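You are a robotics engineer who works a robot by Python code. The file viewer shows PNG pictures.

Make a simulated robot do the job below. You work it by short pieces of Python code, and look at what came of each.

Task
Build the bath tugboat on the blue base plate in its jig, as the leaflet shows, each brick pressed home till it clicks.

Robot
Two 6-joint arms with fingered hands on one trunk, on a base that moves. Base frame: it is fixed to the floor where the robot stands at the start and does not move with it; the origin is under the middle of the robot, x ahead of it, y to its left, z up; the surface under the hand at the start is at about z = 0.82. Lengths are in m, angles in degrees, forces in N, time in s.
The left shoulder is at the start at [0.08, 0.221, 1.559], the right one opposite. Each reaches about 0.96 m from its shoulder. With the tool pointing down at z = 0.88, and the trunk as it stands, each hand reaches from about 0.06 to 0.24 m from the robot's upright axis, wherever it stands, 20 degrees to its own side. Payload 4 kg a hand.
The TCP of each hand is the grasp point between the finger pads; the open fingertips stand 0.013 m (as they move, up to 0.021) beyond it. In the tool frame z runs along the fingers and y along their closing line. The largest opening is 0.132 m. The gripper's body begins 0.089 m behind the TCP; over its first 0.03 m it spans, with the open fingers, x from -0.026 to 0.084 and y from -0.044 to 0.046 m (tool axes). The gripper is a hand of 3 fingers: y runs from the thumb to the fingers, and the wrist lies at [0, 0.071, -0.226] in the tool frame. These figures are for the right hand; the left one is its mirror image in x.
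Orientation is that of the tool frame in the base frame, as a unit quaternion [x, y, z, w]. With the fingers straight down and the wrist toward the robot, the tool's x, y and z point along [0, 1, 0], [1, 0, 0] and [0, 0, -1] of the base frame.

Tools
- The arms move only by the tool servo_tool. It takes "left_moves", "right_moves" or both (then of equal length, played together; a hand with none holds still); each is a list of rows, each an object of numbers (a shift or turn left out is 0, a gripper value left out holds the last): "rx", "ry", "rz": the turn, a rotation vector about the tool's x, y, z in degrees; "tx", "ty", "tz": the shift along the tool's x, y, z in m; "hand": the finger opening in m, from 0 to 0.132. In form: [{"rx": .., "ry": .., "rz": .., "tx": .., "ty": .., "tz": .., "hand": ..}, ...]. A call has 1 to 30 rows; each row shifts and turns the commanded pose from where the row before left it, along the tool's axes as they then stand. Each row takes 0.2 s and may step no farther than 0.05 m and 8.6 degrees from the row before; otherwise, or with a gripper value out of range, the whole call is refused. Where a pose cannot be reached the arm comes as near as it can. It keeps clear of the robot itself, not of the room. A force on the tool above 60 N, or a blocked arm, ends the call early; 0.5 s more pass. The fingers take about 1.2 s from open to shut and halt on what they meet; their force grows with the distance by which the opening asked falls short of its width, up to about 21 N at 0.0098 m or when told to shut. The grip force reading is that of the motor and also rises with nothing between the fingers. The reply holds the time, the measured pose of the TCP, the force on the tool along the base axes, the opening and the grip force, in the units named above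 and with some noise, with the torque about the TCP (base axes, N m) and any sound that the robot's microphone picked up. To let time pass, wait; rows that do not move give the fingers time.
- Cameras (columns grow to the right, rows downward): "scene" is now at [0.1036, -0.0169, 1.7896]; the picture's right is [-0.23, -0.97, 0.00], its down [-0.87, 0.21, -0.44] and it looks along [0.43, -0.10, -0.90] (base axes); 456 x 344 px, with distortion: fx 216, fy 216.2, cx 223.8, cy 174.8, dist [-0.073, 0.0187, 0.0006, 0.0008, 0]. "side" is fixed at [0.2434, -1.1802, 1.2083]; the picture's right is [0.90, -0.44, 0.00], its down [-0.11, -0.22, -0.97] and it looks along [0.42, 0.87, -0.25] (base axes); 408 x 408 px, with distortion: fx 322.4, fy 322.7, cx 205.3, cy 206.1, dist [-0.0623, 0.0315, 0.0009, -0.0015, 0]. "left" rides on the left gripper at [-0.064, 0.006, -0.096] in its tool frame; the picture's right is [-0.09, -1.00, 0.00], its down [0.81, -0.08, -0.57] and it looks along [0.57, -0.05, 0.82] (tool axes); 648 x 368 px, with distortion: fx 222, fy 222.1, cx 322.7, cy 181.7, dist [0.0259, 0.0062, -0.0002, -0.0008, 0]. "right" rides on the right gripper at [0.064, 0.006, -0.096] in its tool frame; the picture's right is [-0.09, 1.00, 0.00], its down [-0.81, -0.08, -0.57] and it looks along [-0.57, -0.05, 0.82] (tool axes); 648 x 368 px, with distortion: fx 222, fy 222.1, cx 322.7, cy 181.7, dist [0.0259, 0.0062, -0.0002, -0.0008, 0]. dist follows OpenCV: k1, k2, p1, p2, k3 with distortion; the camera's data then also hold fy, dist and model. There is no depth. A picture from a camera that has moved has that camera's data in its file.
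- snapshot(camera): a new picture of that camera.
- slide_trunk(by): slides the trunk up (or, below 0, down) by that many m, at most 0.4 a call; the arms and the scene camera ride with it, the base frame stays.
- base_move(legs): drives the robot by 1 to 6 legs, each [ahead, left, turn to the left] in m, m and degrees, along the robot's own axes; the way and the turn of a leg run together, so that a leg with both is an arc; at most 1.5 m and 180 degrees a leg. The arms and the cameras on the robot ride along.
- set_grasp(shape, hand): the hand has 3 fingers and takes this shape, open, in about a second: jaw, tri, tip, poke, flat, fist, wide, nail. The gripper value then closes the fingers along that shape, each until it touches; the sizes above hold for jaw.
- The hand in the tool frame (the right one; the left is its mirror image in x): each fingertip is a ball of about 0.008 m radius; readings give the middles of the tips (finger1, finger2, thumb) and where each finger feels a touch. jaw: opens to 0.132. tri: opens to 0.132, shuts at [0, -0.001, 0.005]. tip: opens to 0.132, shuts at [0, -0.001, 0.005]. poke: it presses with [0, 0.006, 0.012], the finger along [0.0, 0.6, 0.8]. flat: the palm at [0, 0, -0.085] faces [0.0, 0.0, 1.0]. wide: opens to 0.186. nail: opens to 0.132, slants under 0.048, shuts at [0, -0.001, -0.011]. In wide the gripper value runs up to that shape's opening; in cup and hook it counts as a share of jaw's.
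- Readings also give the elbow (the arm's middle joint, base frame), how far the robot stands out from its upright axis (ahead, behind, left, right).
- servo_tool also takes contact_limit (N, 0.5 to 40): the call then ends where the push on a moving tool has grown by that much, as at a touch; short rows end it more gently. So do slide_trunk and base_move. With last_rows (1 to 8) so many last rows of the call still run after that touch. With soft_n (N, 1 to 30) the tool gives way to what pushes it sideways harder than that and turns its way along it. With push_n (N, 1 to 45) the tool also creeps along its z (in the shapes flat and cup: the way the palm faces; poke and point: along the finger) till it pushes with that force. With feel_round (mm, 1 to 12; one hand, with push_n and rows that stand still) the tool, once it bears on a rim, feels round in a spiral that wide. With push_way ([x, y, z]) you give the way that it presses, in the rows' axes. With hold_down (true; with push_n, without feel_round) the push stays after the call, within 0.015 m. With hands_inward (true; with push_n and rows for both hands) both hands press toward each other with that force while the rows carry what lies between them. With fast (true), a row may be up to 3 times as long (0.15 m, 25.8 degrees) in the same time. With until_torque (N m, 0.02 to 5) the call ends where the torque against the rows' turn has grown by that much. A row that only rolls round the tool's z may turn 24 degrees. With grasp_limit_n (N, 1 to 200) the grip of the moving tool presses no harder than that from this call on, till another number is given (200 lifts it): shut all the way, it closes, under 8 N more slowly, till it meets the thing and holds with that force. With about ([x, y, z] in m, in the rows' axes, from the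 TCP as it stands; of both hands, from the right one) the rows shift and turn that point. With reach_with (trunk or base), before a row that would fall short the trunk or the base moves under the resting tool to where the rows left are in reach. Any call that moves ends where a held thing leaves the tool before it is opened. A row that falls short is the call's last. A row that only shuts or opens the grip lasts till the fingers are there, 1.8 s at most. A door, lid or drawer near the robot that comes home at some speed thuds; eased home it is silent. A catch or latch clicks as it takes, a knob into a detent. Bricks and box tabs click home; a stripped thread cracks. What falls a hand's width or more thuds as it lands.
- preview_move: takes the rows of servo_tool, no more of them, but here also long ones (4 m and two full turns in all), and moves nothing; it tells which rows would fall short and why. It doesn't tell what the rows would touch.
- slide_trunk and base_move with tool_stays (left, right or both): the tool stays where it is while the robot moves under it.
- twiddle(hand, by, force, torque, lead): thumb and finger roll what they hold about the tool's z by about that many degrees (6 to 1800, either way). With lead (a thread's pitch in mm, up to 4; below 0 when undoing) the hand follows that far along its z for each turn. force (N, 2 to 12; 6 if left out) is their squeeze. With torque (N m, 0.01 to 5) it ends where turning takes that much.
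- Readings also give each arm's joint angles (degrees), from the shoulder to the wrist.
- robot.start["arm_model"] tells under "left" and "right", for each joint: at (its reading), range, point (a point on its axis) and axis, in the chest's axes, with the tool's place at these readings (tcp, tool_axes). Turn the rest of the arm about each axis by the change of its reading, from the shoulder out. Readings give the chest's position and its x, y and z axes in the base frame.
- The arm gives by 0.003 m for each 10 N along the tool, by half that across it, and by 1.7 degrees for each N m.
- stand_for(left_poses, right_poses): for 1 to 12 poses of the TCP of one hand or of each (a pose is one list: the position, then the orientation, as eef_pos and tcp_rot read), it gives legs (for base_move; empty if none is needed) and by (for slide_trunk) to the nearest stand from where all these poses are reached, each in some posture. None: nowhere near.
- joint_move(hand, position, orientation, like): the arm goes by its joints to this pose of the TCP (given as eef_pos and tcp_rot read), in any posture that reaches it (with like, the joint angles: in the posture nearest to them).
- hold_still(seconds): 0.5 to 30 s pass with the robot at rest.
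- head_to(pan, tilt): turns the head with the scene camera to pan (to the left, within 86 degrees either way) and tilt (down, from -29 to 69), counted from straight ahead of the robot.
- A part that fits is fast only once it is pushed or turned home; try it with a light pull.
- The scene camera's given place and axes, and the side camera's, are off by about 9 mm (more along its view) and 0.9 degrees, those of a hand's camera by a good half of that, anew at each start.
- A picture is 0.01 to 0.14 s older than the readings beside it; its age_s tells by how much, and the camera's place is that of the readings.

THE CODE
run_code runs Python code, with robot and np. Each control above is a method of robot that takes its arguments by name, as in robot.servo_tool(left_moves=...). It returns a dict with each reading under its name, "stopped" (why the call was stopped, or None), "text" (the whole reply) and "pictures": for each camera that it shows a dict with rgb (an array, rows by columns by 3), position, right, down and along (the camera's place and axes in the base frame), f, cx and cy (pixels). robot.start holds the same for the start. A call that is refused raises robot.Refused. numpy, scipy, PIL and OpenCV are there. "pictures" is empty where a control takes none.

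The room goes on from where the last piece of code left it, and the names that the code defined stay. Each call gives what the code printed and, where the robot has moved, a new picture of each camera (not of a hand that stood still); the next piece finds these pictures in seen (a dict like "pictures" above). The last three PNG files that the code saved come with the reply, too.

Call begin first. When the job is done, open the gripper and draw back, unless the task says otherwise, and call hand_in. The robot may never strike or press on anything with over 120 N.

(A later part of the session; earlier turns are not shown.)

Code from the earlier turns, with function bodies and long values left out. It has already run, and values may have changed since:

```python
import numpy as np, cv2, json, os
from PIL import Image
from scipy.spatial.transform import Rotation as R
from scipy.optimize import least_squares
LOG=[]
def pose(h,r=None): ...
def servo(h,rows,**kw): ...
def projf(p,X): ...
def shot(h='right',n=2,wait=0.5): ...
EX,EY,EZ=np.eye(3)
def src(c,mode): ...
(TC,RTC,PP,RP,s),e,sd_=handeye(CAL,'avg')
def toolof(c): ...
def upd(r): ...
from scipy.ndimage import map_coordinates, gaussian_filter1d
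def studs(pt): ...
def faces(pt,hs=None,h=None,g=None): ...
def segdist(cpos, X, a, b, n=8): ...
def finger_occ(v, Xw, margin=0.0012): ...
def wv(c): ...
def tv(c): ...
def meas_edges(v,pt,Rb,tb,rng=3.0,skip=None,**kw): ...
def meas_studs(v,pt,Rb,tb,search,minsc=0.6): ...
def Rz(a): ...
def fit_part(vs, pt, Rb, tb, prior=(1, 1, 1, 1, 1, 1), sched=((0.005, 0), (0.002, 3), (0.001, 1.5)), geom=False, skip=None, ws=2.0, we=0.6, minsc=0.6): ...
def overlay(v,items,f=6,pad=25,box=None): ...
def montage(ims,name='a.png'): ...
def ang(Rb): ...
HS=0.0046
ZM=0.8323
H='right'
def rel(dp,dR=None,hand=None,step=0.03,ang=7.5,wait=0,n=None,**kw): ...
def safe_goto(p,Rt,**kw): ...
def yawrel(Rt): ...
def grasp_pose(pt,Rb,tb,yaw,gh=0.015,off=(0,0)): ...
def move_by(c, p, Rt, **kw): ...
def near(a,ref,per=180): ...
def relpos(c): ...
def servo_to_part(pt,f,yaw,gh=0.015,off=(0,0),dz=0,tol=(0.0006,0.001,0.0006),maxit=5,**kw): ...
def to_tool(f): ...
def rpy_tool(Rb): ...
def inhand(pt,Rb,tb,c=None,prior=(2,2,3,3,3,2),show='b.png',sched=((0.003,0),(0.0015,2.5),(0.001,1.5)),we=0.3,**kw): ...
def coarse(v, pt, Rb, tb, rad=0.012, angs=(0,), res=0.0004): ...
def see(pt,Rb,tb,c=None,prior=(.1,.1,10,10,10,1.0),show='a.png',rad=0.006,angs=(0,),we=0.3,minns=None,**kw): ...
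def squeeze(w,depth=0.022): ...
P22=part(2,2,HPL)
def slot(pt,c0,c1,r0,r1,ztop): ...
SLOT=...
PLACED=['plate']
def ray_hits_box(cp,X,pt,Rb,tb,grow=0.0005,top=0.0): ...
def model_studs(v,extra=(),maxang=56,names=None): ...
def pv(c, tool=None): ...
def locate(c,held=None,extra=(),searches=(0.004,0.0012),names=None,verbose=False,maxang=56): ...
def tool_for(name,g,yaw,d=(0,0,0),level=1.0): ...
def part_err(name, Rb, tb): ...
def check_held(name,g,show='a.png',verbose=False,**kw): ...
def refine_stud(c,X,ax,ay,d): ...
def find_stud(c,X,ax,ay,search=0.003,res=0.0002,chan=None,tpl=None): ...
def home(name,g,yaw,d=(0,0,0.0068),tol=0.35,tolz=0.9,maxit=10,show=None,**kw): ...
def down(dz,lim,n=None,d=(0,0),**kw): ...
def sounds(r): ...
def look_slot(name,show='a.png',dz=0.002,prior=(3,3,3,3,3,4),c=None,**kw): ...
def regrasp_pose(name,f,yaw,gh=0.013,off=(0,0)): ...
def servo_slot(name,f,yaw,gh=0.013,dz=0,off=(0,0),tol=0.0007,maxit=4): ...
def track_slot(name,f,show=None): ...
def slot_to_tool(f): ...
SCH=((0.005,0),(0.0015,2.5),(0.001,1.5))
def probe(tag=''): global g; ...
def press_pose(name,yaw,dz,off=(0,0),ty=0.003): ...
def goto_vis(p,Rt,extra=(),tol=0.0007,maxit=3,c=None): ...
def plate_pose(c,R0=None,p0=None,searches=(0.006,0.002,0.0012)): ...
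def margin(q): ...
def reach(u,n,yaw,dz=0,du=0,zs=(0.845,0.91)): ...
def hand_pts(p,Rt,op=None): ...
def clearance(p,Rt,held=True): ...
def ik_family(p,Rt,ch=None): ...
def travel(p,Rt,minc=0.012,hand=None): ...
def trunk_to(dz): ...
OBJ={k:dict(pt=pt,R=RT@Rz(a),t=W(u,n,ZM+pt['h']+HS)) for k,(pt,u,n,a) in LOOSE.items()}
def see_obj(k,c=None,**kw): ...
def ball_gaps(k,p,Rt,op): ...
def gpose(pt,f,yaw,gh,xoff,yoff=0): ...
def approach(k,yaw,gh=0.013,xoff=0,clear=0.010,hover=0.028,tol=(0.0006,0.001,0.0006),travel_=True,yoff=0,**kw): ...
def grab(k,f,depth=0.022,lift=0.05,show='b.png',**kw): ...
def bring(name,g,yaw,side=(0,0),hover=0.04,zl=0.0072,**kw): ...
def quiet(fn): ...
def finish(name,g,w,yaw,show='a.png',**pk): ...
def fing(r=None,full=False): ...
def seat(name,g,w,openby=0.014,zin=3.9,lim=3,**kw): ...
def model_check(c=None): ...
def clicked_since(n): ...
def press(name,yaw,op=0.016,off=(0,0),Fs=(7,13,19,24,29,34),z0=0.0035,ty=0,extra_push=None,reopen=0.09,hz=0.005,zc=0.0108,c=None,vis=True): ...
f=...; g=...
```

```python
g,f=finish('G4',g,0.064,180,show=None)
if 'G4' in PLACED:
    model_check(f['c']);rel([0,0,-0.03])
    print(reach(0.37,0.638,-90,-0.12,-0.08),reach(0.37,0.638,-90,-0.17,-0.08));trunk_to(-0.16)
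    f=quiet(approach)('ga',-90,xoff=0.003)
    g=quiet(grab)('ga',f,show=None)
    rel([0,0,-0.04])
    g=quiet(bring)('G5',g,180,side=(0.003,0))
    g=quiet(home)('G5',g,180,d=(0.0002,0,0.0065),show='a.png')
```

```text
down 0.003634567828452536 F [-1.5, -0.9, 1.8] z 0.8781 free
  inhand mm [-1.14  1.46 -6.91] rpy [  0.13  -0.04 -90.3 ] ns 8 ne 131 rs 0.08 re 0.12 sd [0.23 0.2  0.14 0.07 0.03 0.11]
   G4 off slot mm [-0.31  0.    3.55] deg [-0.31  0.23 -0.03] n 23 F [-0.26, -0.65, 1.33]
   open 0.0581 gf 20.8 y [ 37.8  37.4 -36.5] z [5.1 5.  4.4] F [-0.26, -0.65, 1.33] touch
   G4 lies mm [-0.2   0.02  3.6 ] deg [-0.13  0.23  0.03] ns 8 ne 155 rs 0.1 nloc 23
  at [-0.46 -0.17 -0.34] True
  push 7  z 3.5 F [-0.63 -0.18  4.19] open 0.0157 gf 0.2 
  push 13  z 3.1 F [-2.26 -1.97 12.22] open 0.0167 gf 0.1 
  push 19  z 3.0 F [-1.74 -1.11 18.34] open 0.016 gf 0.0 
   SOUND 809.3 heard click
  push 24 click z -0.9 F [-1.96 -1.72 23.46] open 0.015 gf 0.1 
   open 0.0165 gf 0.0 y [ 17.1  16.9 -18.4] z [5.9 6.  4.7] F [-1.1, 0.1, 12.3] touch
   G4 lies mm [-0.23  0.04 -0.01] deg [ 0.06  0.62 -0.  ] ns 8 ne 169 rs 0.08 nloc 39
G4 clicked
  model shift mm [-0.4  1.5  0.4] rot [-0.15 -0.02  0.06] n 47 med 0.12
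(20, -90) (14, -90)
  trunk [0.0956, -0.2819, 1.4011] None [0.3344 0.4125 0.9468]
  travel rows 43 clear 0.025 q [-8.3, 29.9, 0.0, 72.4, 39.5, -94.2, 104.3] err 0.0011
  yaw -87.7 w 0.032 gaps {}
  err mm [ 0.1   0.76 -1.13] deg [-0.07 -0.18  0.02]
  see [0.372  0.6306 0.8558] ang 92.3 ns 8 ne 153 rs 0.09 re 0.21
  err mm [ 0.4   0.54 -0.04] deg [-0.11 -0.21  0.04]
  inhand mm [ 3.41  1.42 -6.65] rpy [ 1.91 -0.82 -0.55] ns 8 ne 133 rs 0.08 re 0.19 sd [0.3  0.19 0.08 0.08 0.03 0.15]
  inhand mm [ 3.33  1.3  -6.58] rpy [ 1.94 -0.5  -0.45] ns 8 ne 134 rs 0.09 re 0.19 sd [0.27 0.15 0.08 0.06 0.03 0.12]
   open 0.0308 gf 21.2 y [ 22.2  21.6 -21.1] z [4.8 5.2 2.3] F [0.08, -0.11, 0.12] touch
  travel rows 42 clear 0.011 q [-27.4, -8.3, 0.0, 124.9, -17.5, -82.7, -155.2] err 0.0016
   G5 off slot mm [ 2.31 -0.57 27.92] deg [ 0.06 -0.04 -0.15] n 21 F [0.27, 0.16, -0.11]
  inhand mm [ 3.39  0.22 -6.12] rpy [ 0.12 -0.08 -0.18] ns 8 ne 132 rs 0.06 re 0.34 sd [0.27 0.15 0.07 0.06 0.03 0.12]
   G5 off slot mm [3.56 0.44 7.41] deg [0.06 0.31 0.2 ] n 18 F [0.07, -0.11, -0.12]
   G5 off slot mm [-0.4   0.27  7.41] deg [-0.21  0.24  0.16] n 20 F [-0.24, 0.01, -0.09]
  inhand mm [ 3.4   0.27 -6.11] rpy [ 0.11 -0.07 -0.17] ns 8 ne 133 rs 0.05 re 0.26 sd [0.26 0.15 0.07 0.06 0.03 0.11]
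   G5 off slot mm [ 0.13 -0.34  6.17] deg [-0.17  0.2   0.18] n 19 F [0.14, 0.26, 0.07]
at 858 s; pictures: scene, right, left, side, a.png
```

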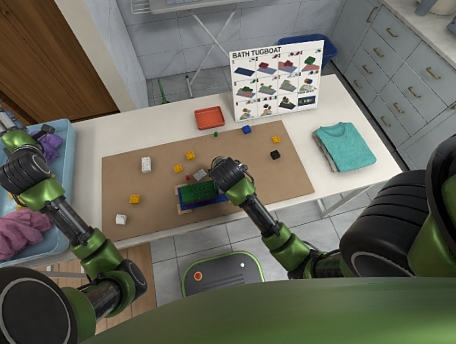

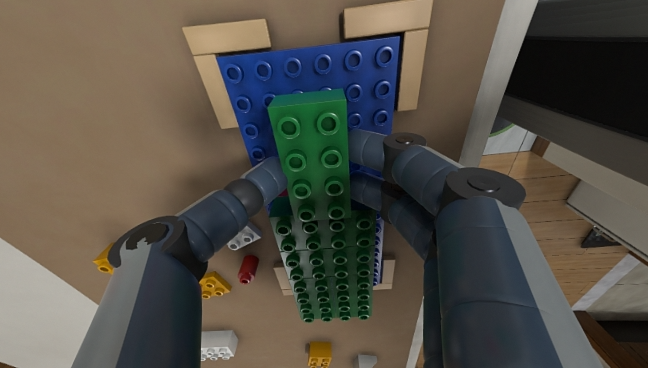

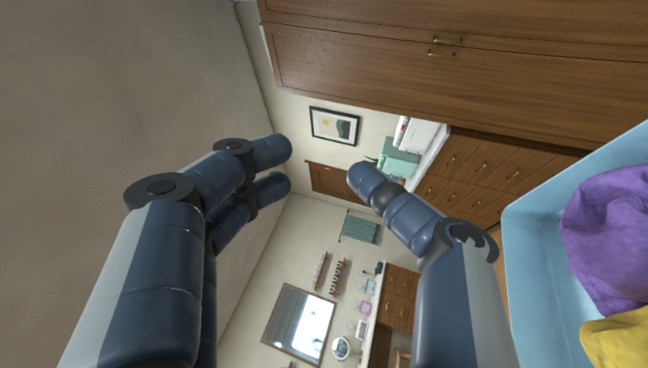

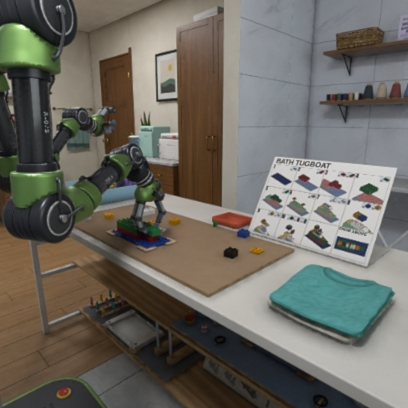

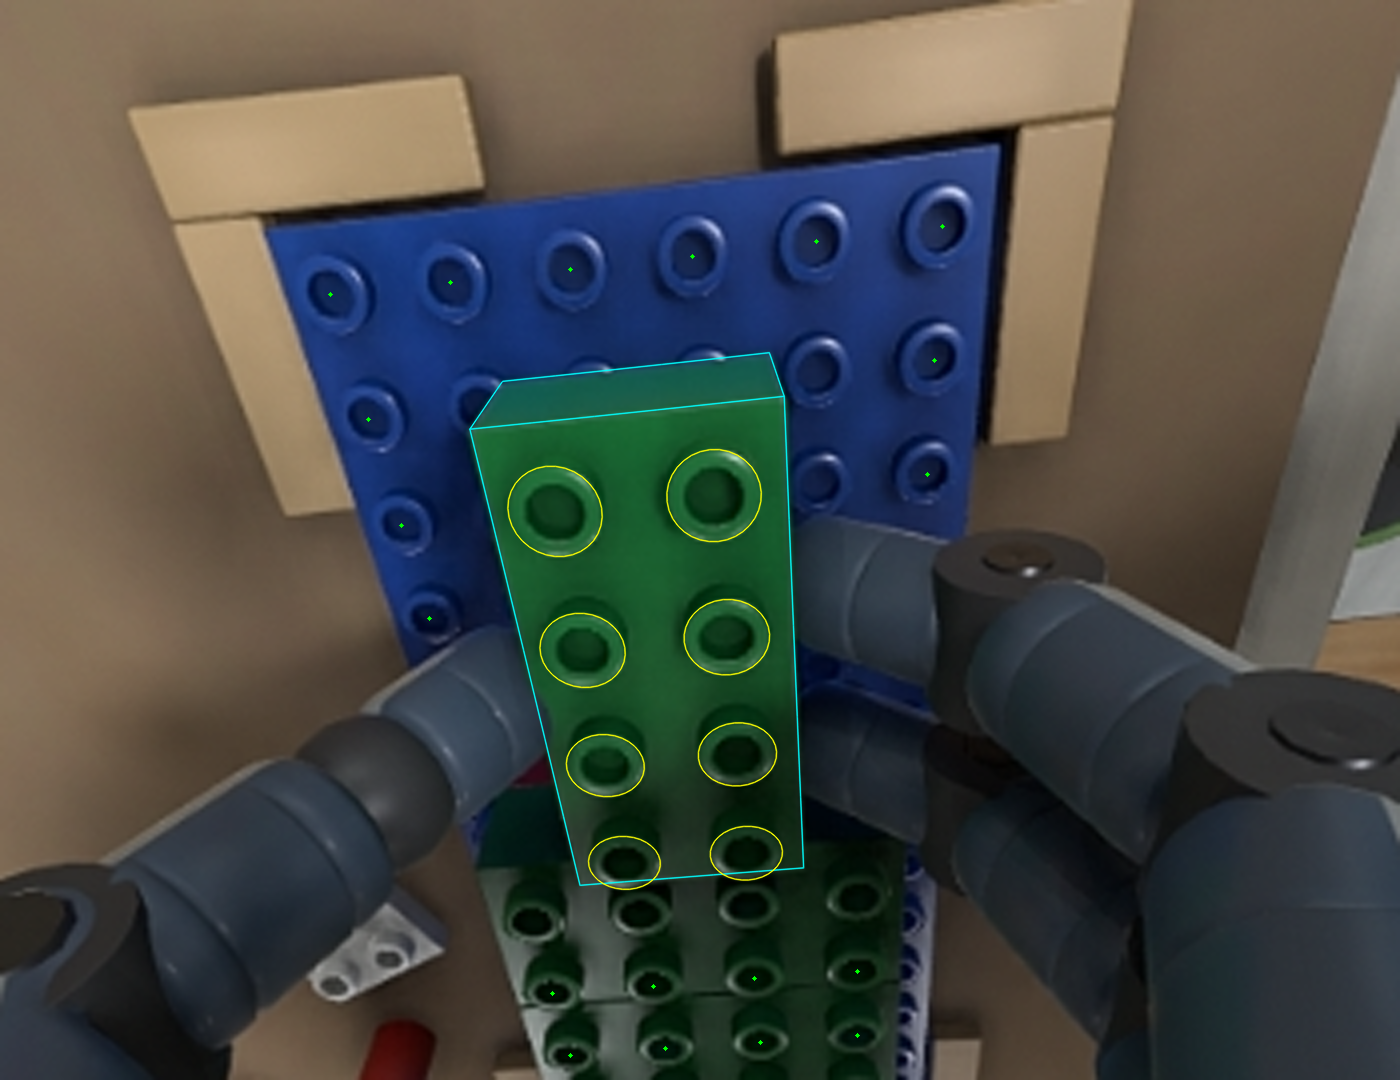

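```python
g,f=finish('G5',g,0.032,180,op=0.004,off=(-0.008,0),zc=0.012)
if f: model_check(f['c'])
```

```text
down 0.003670781086061644 F [0.6, 0.6, 2.1] z 0.8786 free
  inhand mm [ 3.47  0.27 -6.39] rpy [-0.01 -0.23 -0.04] ns 8 ne 133 rs 0.07 re 0.27 sd [0.26 0.15 0.07 0.07 0.03 0.12]
   G5 off slot mm [-0.05 -0.06  3.39] deg [-0.25  0.31  0.06] n 21 F [-0.01, 0.09, 3.11]
   open 0.029 gf 21.1 y [ 20.9  20.5 -21.8] z [5.5 4.4 2.4] F [-0.01, 0.09, 3.11] touch
   G5 lies mm [ 0.   -0.04  3.32] deg [ 0.1  0.4 -0. ] ns 8 ne 153 rs 0.06 nloc 18
  at [ 0.57  0.16 -0.6 ] True
  push 7  z 4.9 F [ 0.5  -0.71  5.2 ] open 0.0037 gf 0.1 
  push 13  z 4.5 F [-1.   -1.   13.32] open 0.0033 gf 0.1 
   SOUND 872.5 heard click
  push 19 click z 1.8 F [-0.61 -1.93 17.29] open 0.0044 gf 0.0 
   open 0.0038 gf 0.1 y [ 10.4  10.2 -10.8] z [5.  5.1 3.9] F [-1.0, -1.0, 7.7] touch
   G5 lies mm [-0.03  0.09  0.02] deg [ 0.12 -0.17  0.02] ns 8 ne 157 rs 0.08 nloc 42
G5 clicked
  model shift mm [-0.1  1.1 -0.1] rot [-0.14 -0.04  0.01] n 50 med 0.15
at 877 s; pictures: scene, right, side, a.png
```

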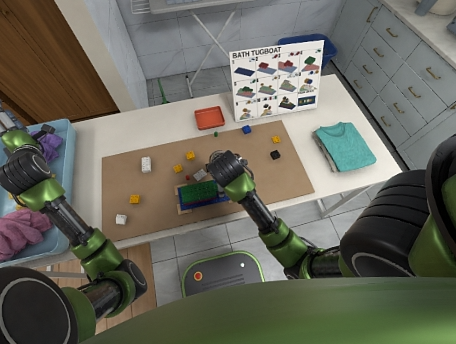

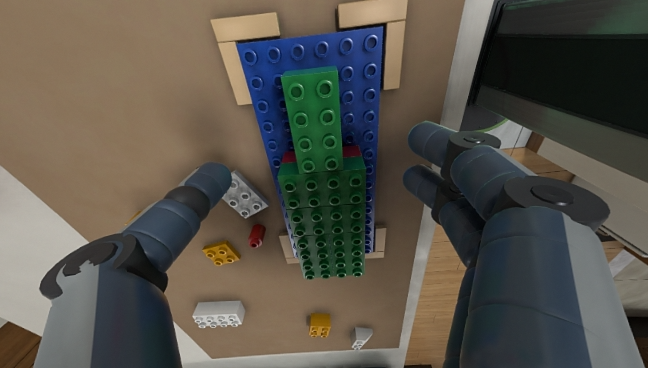

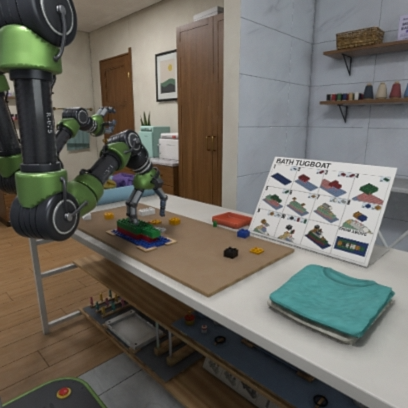

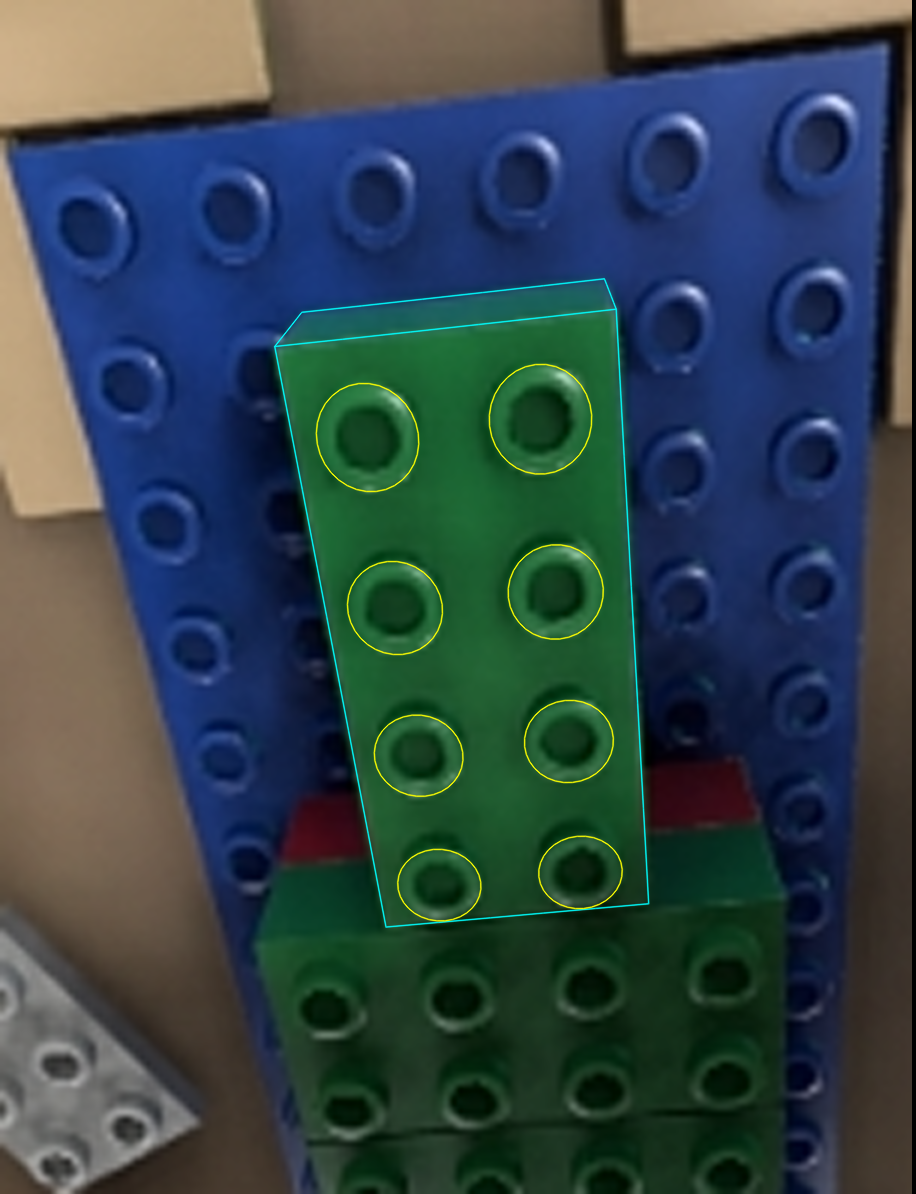

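```python
rel([0,0,-0.03])
f=quiet(approach)('p1',190,gh=0.0090,tol=(0.0006,0.0008,0.0005))
Rb,tb=to_tool(f);print(tb*1000,rpy_tool(Rb));g=dict(R=Rb,t=tb);ims=[]
for o in [0.034,0.030,0.026,0.022,0.018,0.012]:
    r=servo(H,[{'hand':o},{},{}]);print(o,end='');fing()
    g=inhand(P22,g['R'],g['t'],show=None,sched=SCH);ims.append(overlay(tv(g['c']),[(P22,g['R'],g['t'])],4,box=(240,105,390,215)))
    if r['right_grip_force']>17: break
while len(ims)<6: ims.append(ims[0]*0)
Image.fromarray(np.vstack([np.hstack(ims[:3]),np.hstack(ims[3:])])).save('a.png')
```

```text
travel rows 9 clear 0.026 q [-35.7, 18.8, 0.0, 89.9, -16.8, -72.2, -154.9] err 0.0024
  yaw -166.7 w 0.032 gaps {'rr': np.float64(8.7)}
  err mm [0.01 0.7  1.04] deg [-0.2  -0.09 -0.04]
  see [0.2217 0.5507 0.8431] ang 13.09 ns 4 ne 96 rs 0.08 re 0.26
  err mm [0.1  0.61 1.02] deg [ 0.09 -0.06  0.09]
[0.0925 0.6035 3.7164] [ 0.09 -0.09  0.09]
0.034   open 0.0346 gf 0.1 y [ 24.3  24.4 -22.7] z [3.9 3.  2.9] F [-1.38, -2.02, 12.54] touch
  inhand mm [-0.06  1.93  3.31] rpy [ 0.46 -1.15 -0.4 ] ns 4 ne 81 rs 0.07 re 0.22 sd [0.53 0.47 0.23 0.17 0.04 0.29]
0.03   open 0.0316 gf 4.8 y [ 23.1  25.4 -21.7] z [5.5 4.1 2.5] F [-1.86, -2.53, 13.11] touch
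  inhand mm [-0.03  1.04  3.4 ] rpy [ 0.47 -1.12 -0.46] ns 4 ne 70 rs 0.08 re 0.2 sd [0.59 0.48 0.25 0.18 0.05 0.31]
0.026   open 0.03 gf 5.0 y [ 23.1  23.3 -20.6] z [5.5 5.1 2.6] F [-2.82, -3.05, 13.56] touch
  inhand mm [-0.    1.25  3.46] rpy [ 0.47 -1.33 -0.57] ns 4 ne 68 rs 0.11 re 0.17 sd [0.61 0.48 0.28 0.18 0.05 0.32]
0.022   open 0.0302 gf 5.0 y [ 23.1  23.3 -20.6] z [5.5 5.1 2.6] F [-2.83, -2.98, 13.22] touch
  inhand mm [-0.02  1.25  3.5 ] rpy [ 0.46 -1.37 -0.57] ns 4 ne 68 rs 0.11 re 0.19 sd [0.62 0.48 0.29 0.18 0.05 0.32]
0.018   open 0.0302 gf 5.5 y [ 23.1  23.3 -20.6] z [5.5 5.1 2.6] F [-3.05, -2.94, 13.14] touch
  inhand mm [-0.03  1.25  3.5 ] rpy [ 0.45 -1.4  -0.58] ns 4 ne 68 rs 0.11 re 0.16 sd [0.62 0.48 0.28 0.18 0.05 0.32]
0.012   open 0.0302 gf 5.5 y [ 23.1  23.3 -20.6] z [5.5 5.1 2.6] F [-2.76, -3.13, 13.21] touch
  inhand mm [-0.03  1.24  3.5 ] rpy [ 0.45 -1.37 -0.57] ns 4 ne 68 rs 0.11 re 0.16 sd [0.61 0.48 0.29 0.18 0.05 0.32]
at 900 s; pictures: scene, right, side, a.png
```

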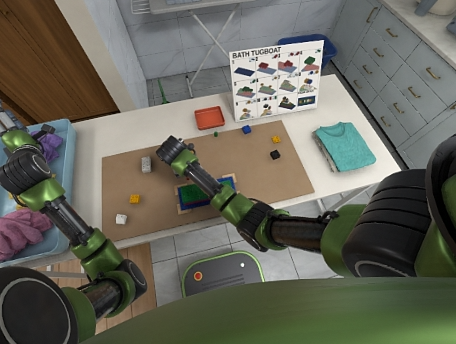

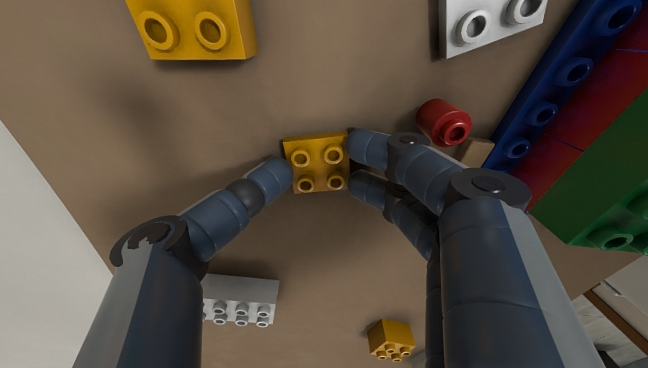

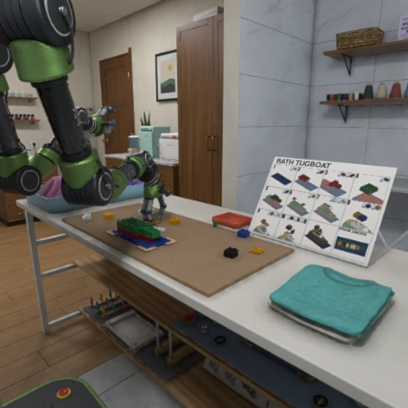

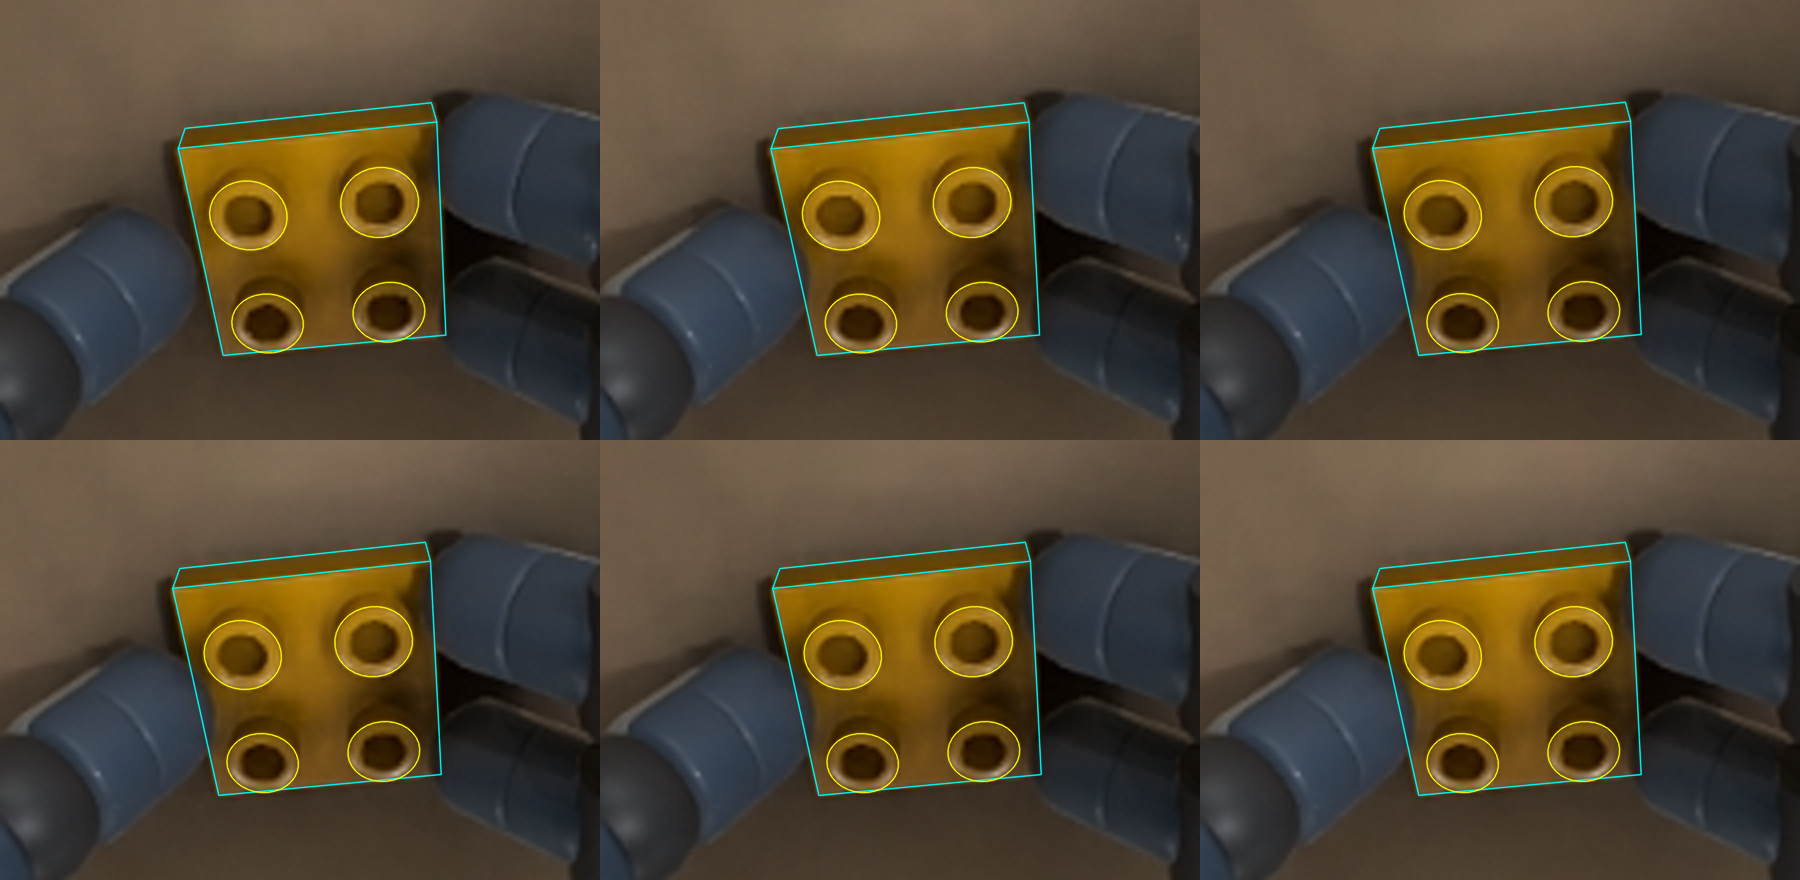

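```python
ims=[]
for i in range(4):
    rel([0,0,-0.002],n=2,wait=1);fing()
    g=inhand(P22,g['R'],g['t'],show=None,sched=SCH);ims.append(overlay(tv(g['c']),[(P22,g['R'],g['t'])],3,box=(240,105,390,215)))
montage(ims)
```

```text
open 0.0301 gf 4.8 y [ 22.3  23.3 -20.6] z [4.8 5.1 2.6] F [-2.4, -2.2, 9.7] touch
  inhand mm [-0.03  0.98  3.54] rpy [ 0.43 -1.32 -0.55] ns 4 ne 66 rs 0.11 re 0.15 sd [0.63 0.49 0.28 0.18 0.05 0.32]
   open 0.0294 gf 5.1 y [ 22.3  21.4 -20.6] z [4.8 5.  2.6] F [-0.9, -1.4, 4.5] touch
  inhand mm [-0.03  0.7   3.6 ] rpy [ 0.45 -1.21 -0.59] ns 4 ne 66 rs 0.09 re 0.15 sd [0.61 0.49 0.27 0.18 0.05 0.31]
   open 0.0292 gf 5.0 y [ 21.5  21.4 -20.6] z [5.8 5.  2.6] F [-1.8, -0.7, 2.1] touch
  inhand mm [-0.29  0.69  4.55] rpy [ 0.39 -1.28 -0.52] ns 4 ne 64 rs 0.08 re 0.22 sd [0.63 0.49 0.28 0.19 0.05 0.32]
   open 0.028 gf 5.2 y [ 20.9  20.9 -19.5] z [4.8 2.9 3.2] F [-0.7, -0.4, 1.5] touch
  inhand mm [-0.26  0.07  6.09] rpy [ 0.59 -1.18 -0.49] ns 4 ne 60 rs 0.07 re 0.2 sd [0.66 0.5  0.28 0.18 0.05 0.33]
at 905 s; pictures: scene, right, side, a.png
```

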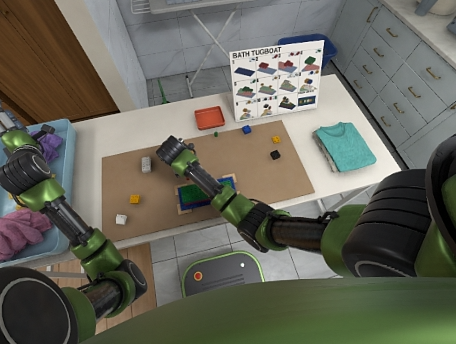

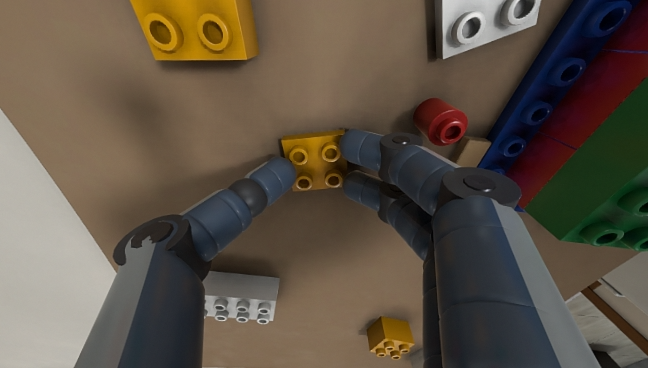

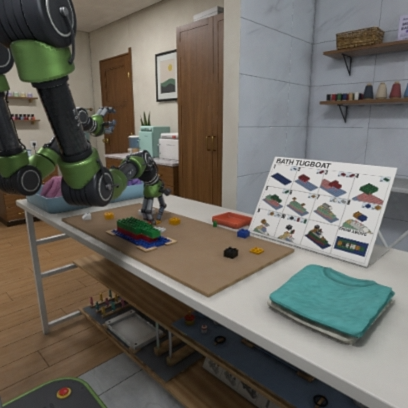

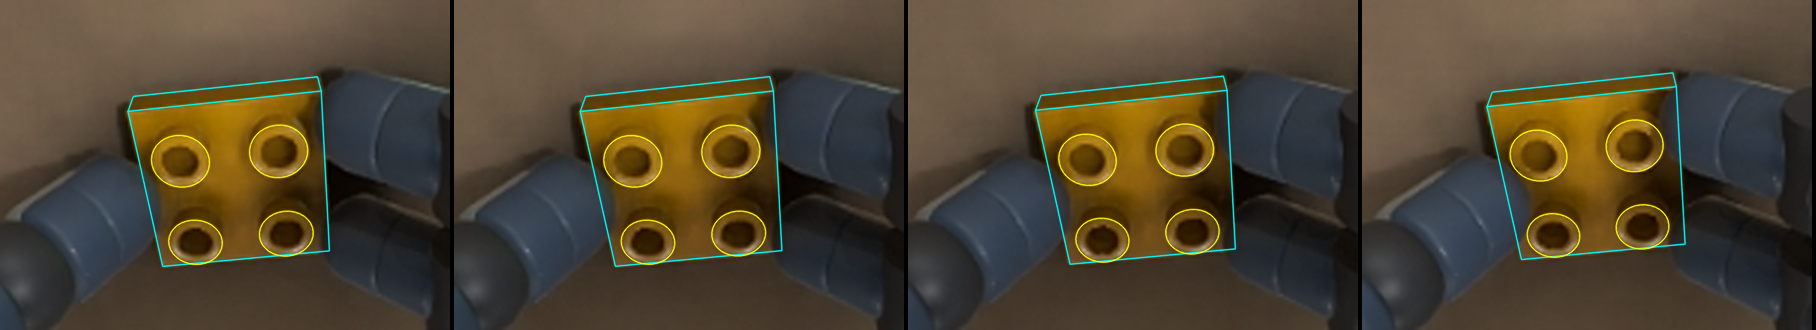

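```python
ims=[]
for i in range(3):
    r=rel([0,0,-0.002],n=2,wait=1);fing(full=True)
    g=inhand(P22,g['R'],g['t'],show=None,sched=SCH);ims.append(overlay(tv(g['c']),[(P22,g['R'],g['t'])],4,box=(240,105,390,215)))
    print('bottom over mat',(toolof(g['c'])[0]+toolof(g['c'])[1]@g['t'])[2]-0.011-ZM)
    if r['stopped']: break
montage(ims)
```

```text
open 0.022 gf 4.5 y [ 17.4  17.2 -15.5] z [3.8 4.7 2. ] F [-2.1, -0.7, 2.9] touch [[0.0097, 0.0141, 0.012], [-0.0116, 0.0137, 0.0111], [-0.0001, -0.0118, 0.008]]
  inhand mm [-0.16 -0.62  7.67] rpy [ 0.47 -0.63 -0.26] ns 0 ne 51 rs -1 re 0.11 sd [1.88 1.45 1.03 0.44 0.41 1.14]
bottom over mat -0.0003278013444514283
   open 0.0193 gf 15.5 y [ 16.2  15.5 -15.7] z [5.4 5.  2.8] F [0.0, -0.7, -0.2] touch [[0.0101, 0.0146, 0.0133], [-0.0125, 0.0138, 0.0125], [0.0025, -0.0174, 0.0122]]
  inhand mm [-0.19 -1.    8.03] rpy [ 0.27 -0.84 -0.07] ns 0 ne 51 rs -1 re 0.12 sd [1.88 1.46 1.02 0.44 0.41 1.14]
bottom over mat 0.0004804596754210966
   open 0.0192 gf 15.4 y [ 16.2  15.5 -15.7] z [5.4 5.  2.8] F [0.9, -0.4, 0.3] touch [[0.0098, 0.0144, 0.0126], [-0.0126, 0.0139, 0.013], [0.0021, -0.017, 0.0131]]
  inhand mm [-0.31 -1.11  8.28] rpy [ 0.2  -1.01 -0.04] ns 0 ne 51 rs -1 re 0.08 sd [1.89 1.46 1.02 0.44 0.41 1.13]
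bottom over mat 0.0023058877612900375
at 909 s; pictures: scene, right, side, a.png
```

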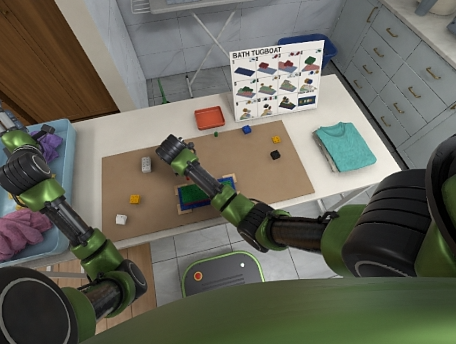

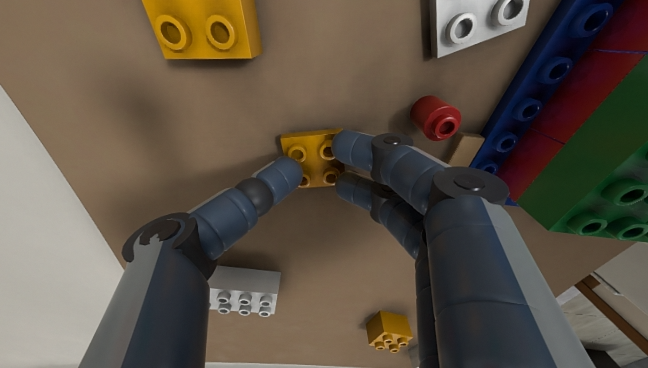

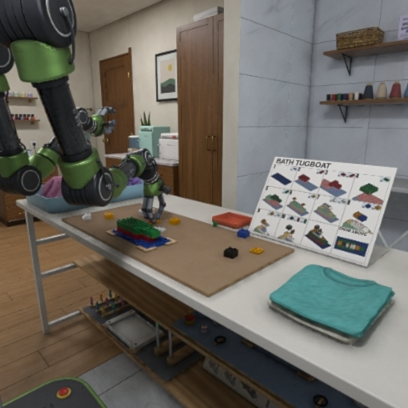

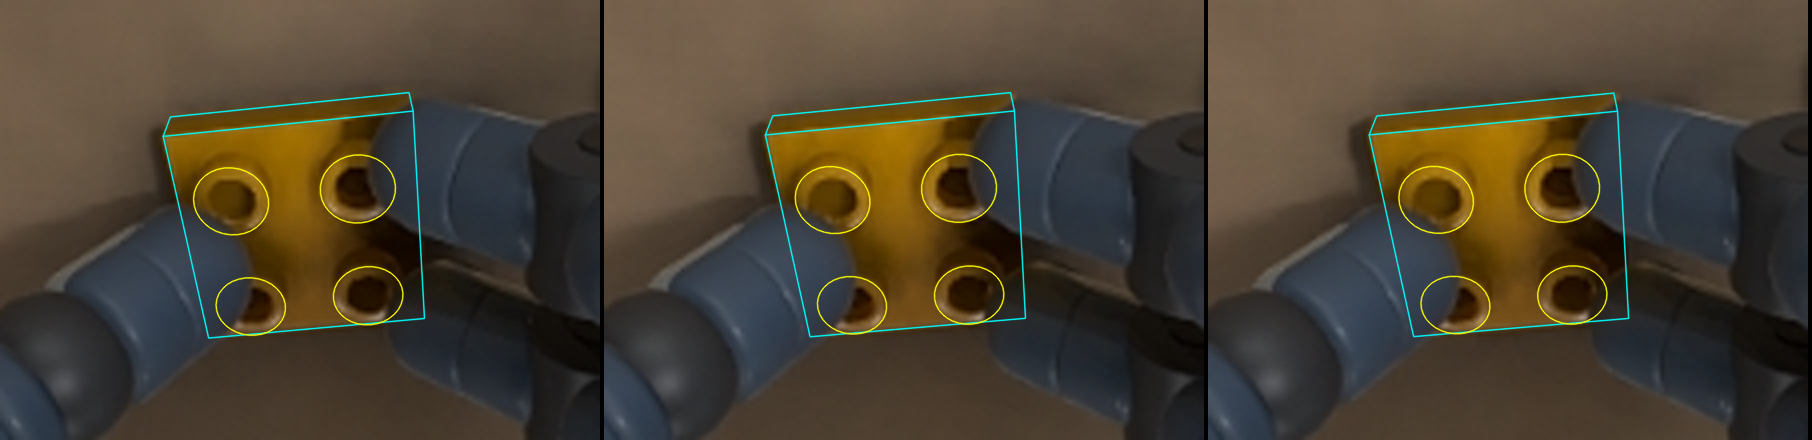

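```python
def meas_curve(v,Xo,To,Rb,tb,rng,wt,sign=0,margin=0.0012,ch=None):
    # Xo: points on the part, To: a point slightly outward of each (gives the search normal); sign: expected brightness step outward
    Xw=Xo@Rb.T+tb;ok=~finger_occ(v,Xw,margin);uv=projf(v,Xw);im=v['rgb'].astype(np.float32);out=[]
    tang=projf(v,To[0]@Rb.T+tb)-uv;tang/=np.linalg.norm(tang,axis=1,keepdims=True);nr=np.c_[-tang[:,1],tang[:,0]]
    ow=projf(v,To[1]@Rb.T+tb)-uv;nr*=np.sign((nr*ow).sum(1))[:,None]
    ts=np.arange(-rng-1.5,rng+1.51,0.25)
    for k in np.where(ok&(uv[:,0]>5)&(uv[:,0]<642)&(uv[:,1]>5)&(uv[:,1]<362))[0]:
        pts=uv[k]+ts[:,None]*nr[k];pr=cv2.remap(im,pts[None,:,0].astype(np.float32),pts[None,:,1].astype(np.float32),cv2.INTER_CUBIC)[0]
        if sign:
            mx,mn=pr.max(1),pr.min(1);c_=mx-0.9*mn if np.median((mx-mn)/(mx+1))>0.4 else pr.mean(1)
            g=sign*gaussian_filter1d(c_,1.6,order=1,mode='nearest')*4
        else: g=np.linalg.norm(gaussian_filter1d(pr,2.0,axis=0,order=1,mode='nearest'),axis=1)*4
        gw=g*np.exp(-0.5*(ts/(rng*0.9))**2);gw[np.abs(ts)>rng]=-1;m=gw.argmax()
        while 0<m<len(ts)-1 and max(g[m-1],g[m+1])>g[m]: m+=1 if g[m+1]>g[m-1] else -1
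        if m in(0,len(ts)-1) or abs(ts[m])>rng or g[m]<2.5: continue
        t=ts[m]+0.25*0.5*(g[m-1]-g[m+1])/(g[m-1]-2*g[m]+g[m+1]-1e-9)
        out.append((Xo[k],uv[k]+t*nr[k],nr[k],wt*min(1,g[m]/8)))
    return out
def circ(c,r,n,a0=0,a1=2*np.pi):
    a=np.linspace(a0,a1,n,endpoint=False)+(a1-a0)/n/2;e=np.c_[np.cos(a),np.sin(a),0*a];t=np.c_[-np.sin(a),np.cos(a),0*a];X=c+r*e
    return X,(X+t*0.0002,X+e*0.0002)
RIN=0.00295;RRD=0.0077
def meas_all(v,pt,Rb,tb,rng):
    out=[];cp=Rb.T@(v['position']-tb)
    for st in studs(pt):
        out+=meas_curve(v,*circ(st,RIN,20),Rb,tb,min(rng,2.2),0.6,1,0.0004)
    if pt['kind']=='round':
        a=np.arctan2(cp[1],cp[0]);D=np.hypot(cp[0],cp[1]);b=np.arccos(min(0.999,RRD/D))
        out+=meas_curve(v,*circ(np.array([0,0,-HS-pt['h']+0.0002]),RRD,18,a-b,a+b),Rb,tb,rng,0.6,0,0.0006)
        X,To=circ(np.array([0,0,-HS-0.0001]),RRD,20,a+b,a-b+2*np.pi);ok=segdist(cp,X,np.zeros(3),np.array([0,0,-0.002]),2)>0.0053
        out+=meas_curve(v,X[ok],(To[0][ok],To[1][ok]),Rb,tb,rng,0.6,0,0.0006)
        for sg in (1,-1):
            e=np.array([np.cos(a+sg*b),np.sin(a+sg*b),0]);X=e*RRD+np.linspace(-HS-0.001,-HS-pt['h']+0.001,9)[:,None]*EZ
            out+=meas_curve(v,X,(X+EZ*0.0005,X+e*0.0002),Rb,tb,rng,0.6,0,0.0006)
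    else:
        V,_=faces(pt)
        for i,j,s,uv,nr,w in meas_edges(v,pt,Rb,tb,rng): out.append((V[i]+(V[j]-V[i])*s,uv,nr,w*0.5))
    return out
def fit2(vs,pt,Rb,tb,prior=(2,2,3,3,3,2),rngs=(3,2,1.5,1.2),R0=None,t0=None):
    R0=Rb.copy() if R0 is None else R0;t0=tb.copy() if t0 is None else t0;sig=np.array(prior,float)
    x=np.r_[np.degrees(R.from_matrix(Rb@R0.T).as_rotvec()),(tb-t0)*1000]
    un=lambda x:(R.from_rotvec(np.radians(x[:3])).as_matrix()@R0,t0+x[3:]/1000)
    for rng in rngs:
        M=[meas_all(v,pt,*un(x),rng) for v in vs];M=[[np.array([m[k] for m in a]) for k in range(4)] for a in M]
        def f(x):
            Rb,tb=un(x);return np.concatenate([((projf(v,m[0]@Rb.T+tb)-m[1])*m[2]).sum(1) for v,m in zip(vs,M) if len(m[0])])
        w0=np.concatenate([m[3] for m in M if len(m[0])]);w=w0
        for it in range(4):
            s=least_squares(lambda x:np.r_[f(x)*w,x/sig*0.3],x,x_scale=np.minimum(sig,1));x=s.x
            w=w0/np.sqrt(1+(f(x)/(0.35 if it else 1.0))**2)
    Rb,tb=un(x);e=f(x)
    return dict(R=Rb,t=tb,ns=len(studs(pt)),ne=len(e),rs=0,re=np.median(np.abs(e)),inl=(np.abs(e)<0.6).mean(),sd=np.sqrt(np.diag(np.linalg.pinv(s.jac.T@s.jac)))*0.3)
inhand1=inhand
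def inhand2(pt,Rb,tb,c=None,prior=(2,2,3,3,3,2),show='b.png',sched=None,**kw):
    c=c or shot();v=tv(c);g=fit2([v],pt,Rb,tb,prior if pt['kind']!='round' else (3,3,0.01,3,3,2));g['c']=c
    print('  inhand mm',(g['t']*1000).round(2),'rpy',rpy_tool(g['R']),'ne',g['ne'],'re',round(g['re'],2),'inl',round(g['inl'],2),'sd',g['sd'].round(2))
    if show: montage([overlay(v,[(pt,g['R'],g['t'])],7,35)],show)
    return g
inhand=inhand2
g=inhand(P22,g['R'],g['t'],show=None)
rel([0,0,-0.012],n=4);fing();g=inhand(P22,g['R'],g['t'],show=None)
upd(robot.hold_still(seconds=4));g=inhand(P22,g['R'],g['t']);fing()
```

```text
inhand mm [-0.37 -1.02  8.63] rpy [ 1.14 -1.27  0.21] ne 105 re 0.15 inl 0.97 sd [0.85 0.49 0.4  0.18 0.08 0.36]
   open 0.0192 gf 15.6 y [ 16.2  15.5 -15.7] z [5.4 5.  2.8] F [-0.1, 0.4, -0.4] touch
  inhand mm [-0.31 -1.02  8.56] rpy [ 1.37 -1.26  0.47] ne 105 re 0.13 inl 0.97 sd [0.84 0.49 0.4  0.18 0.08 0.36]
  inhand mm [-0.33 -1.03  8.59] rpy [ 1.39 -1.24  0.51] ne 105 re 0.14 inl 0.98 sd [0.85 0.49 0.4  0.18 0.08 0.36]
   open 0.0192 gf 15.7 y [ 16.2  15.5 -15.7] z [5.4 5.  2.8] F [0.26, 0.02, -0.17] touch
at 916 s; pictures: scene, right, side, b.png
```

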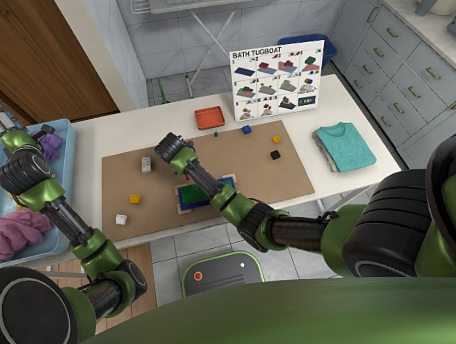

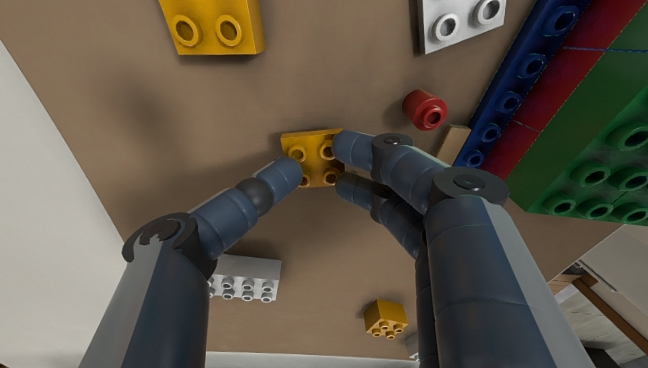

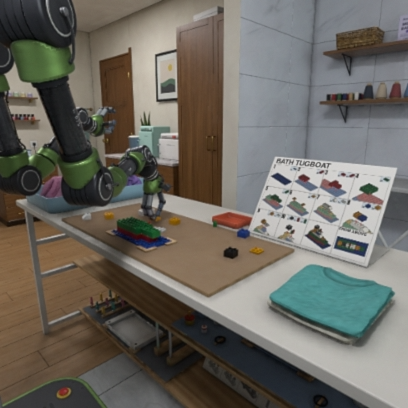

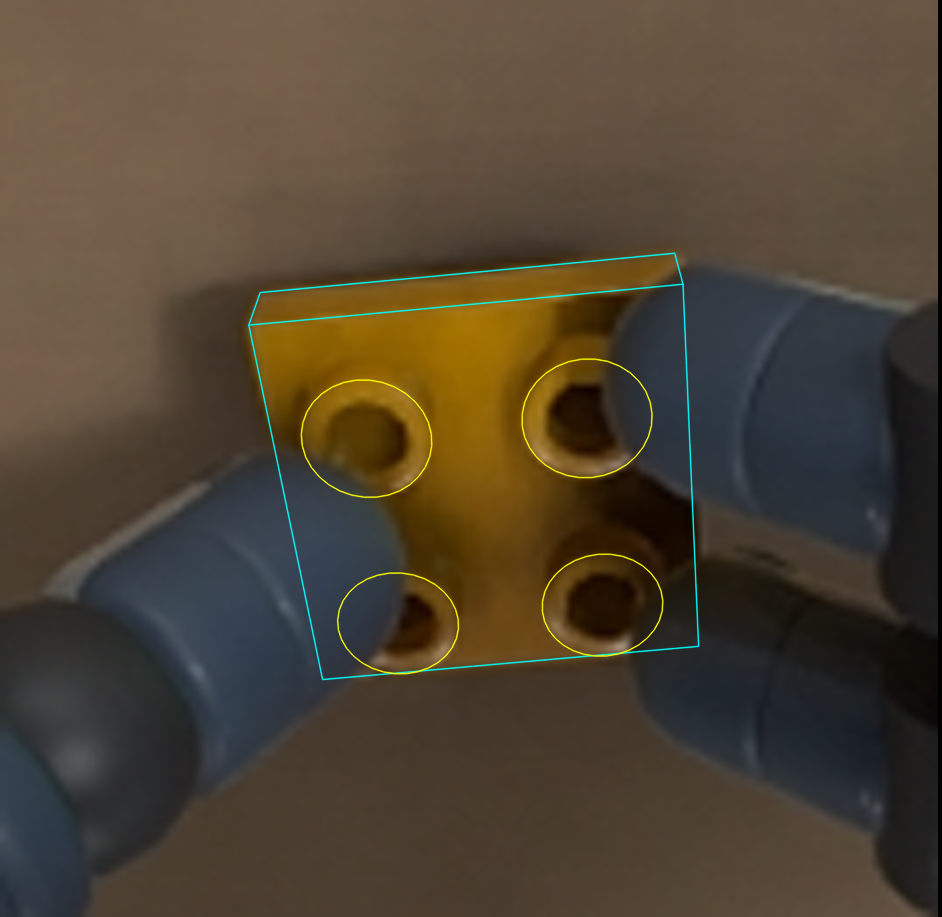

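```python
OBJ.pop('p1')
rel([0,0,-0.07],step=0.012);fing()
g=quiet(bring)('YP1',g,180,side=(0,0),zl=0.009)
g=quiet(home)('YP1',g,180,d=(0,0,0.0065),show='a.png');fing()
```

```text
open 0.0192 gf 15.7 y [ 16.2  15.5 -15.7] z [5.4 5.  2.8] F [0.6, -1.0, 0.6] touch
  travel rows 6 clear 0.03 q [-46.9, 5.6, 0.0, 113.5, -28.0, -90.8, -141.2] err 0.0013
   YP1 off slot mm [ 0.03  0.77 28.08] deg [ 0.03 -0.03 -0.21] n 12 F [-0.3, 0.21, -0.07]
  inhand mm [-0.21 -0.98  8.46] rpy [ 1.75 -1.45  0.67] ne 105 re 0.12 inl 0.97 sd [0.82 0.48 0.38 0.18 0.07 0.34]
   YP1 off slot mm [-0.46 -1.59 10.29] deg [-0.09  0.13 -0.15] n 12 F [-0.02, 0.13, -0.01]
  inhand mm [-0.19 -0.96  8.4 ] rpy [ 1.58 -1.41  0.6 ] ne 106 re 0.12 inl 0.96 sd [0.82 0.48 0.38 0.18 0.07 0.34]
   YP1 off slot mm [-0.05  0.08  6.76] deg [-0.24  0.04 -0.1 ] n 12 F [-0.44, -0.03, 0.2]
   open 0.0192 gf 15.6 y [ 16.2  15.5 -15.7] z [5.4 5.  2.8] F [-0.44, -0.03, 0.2] touch
at 927 s; pictures: scene, right, side, a.png
```

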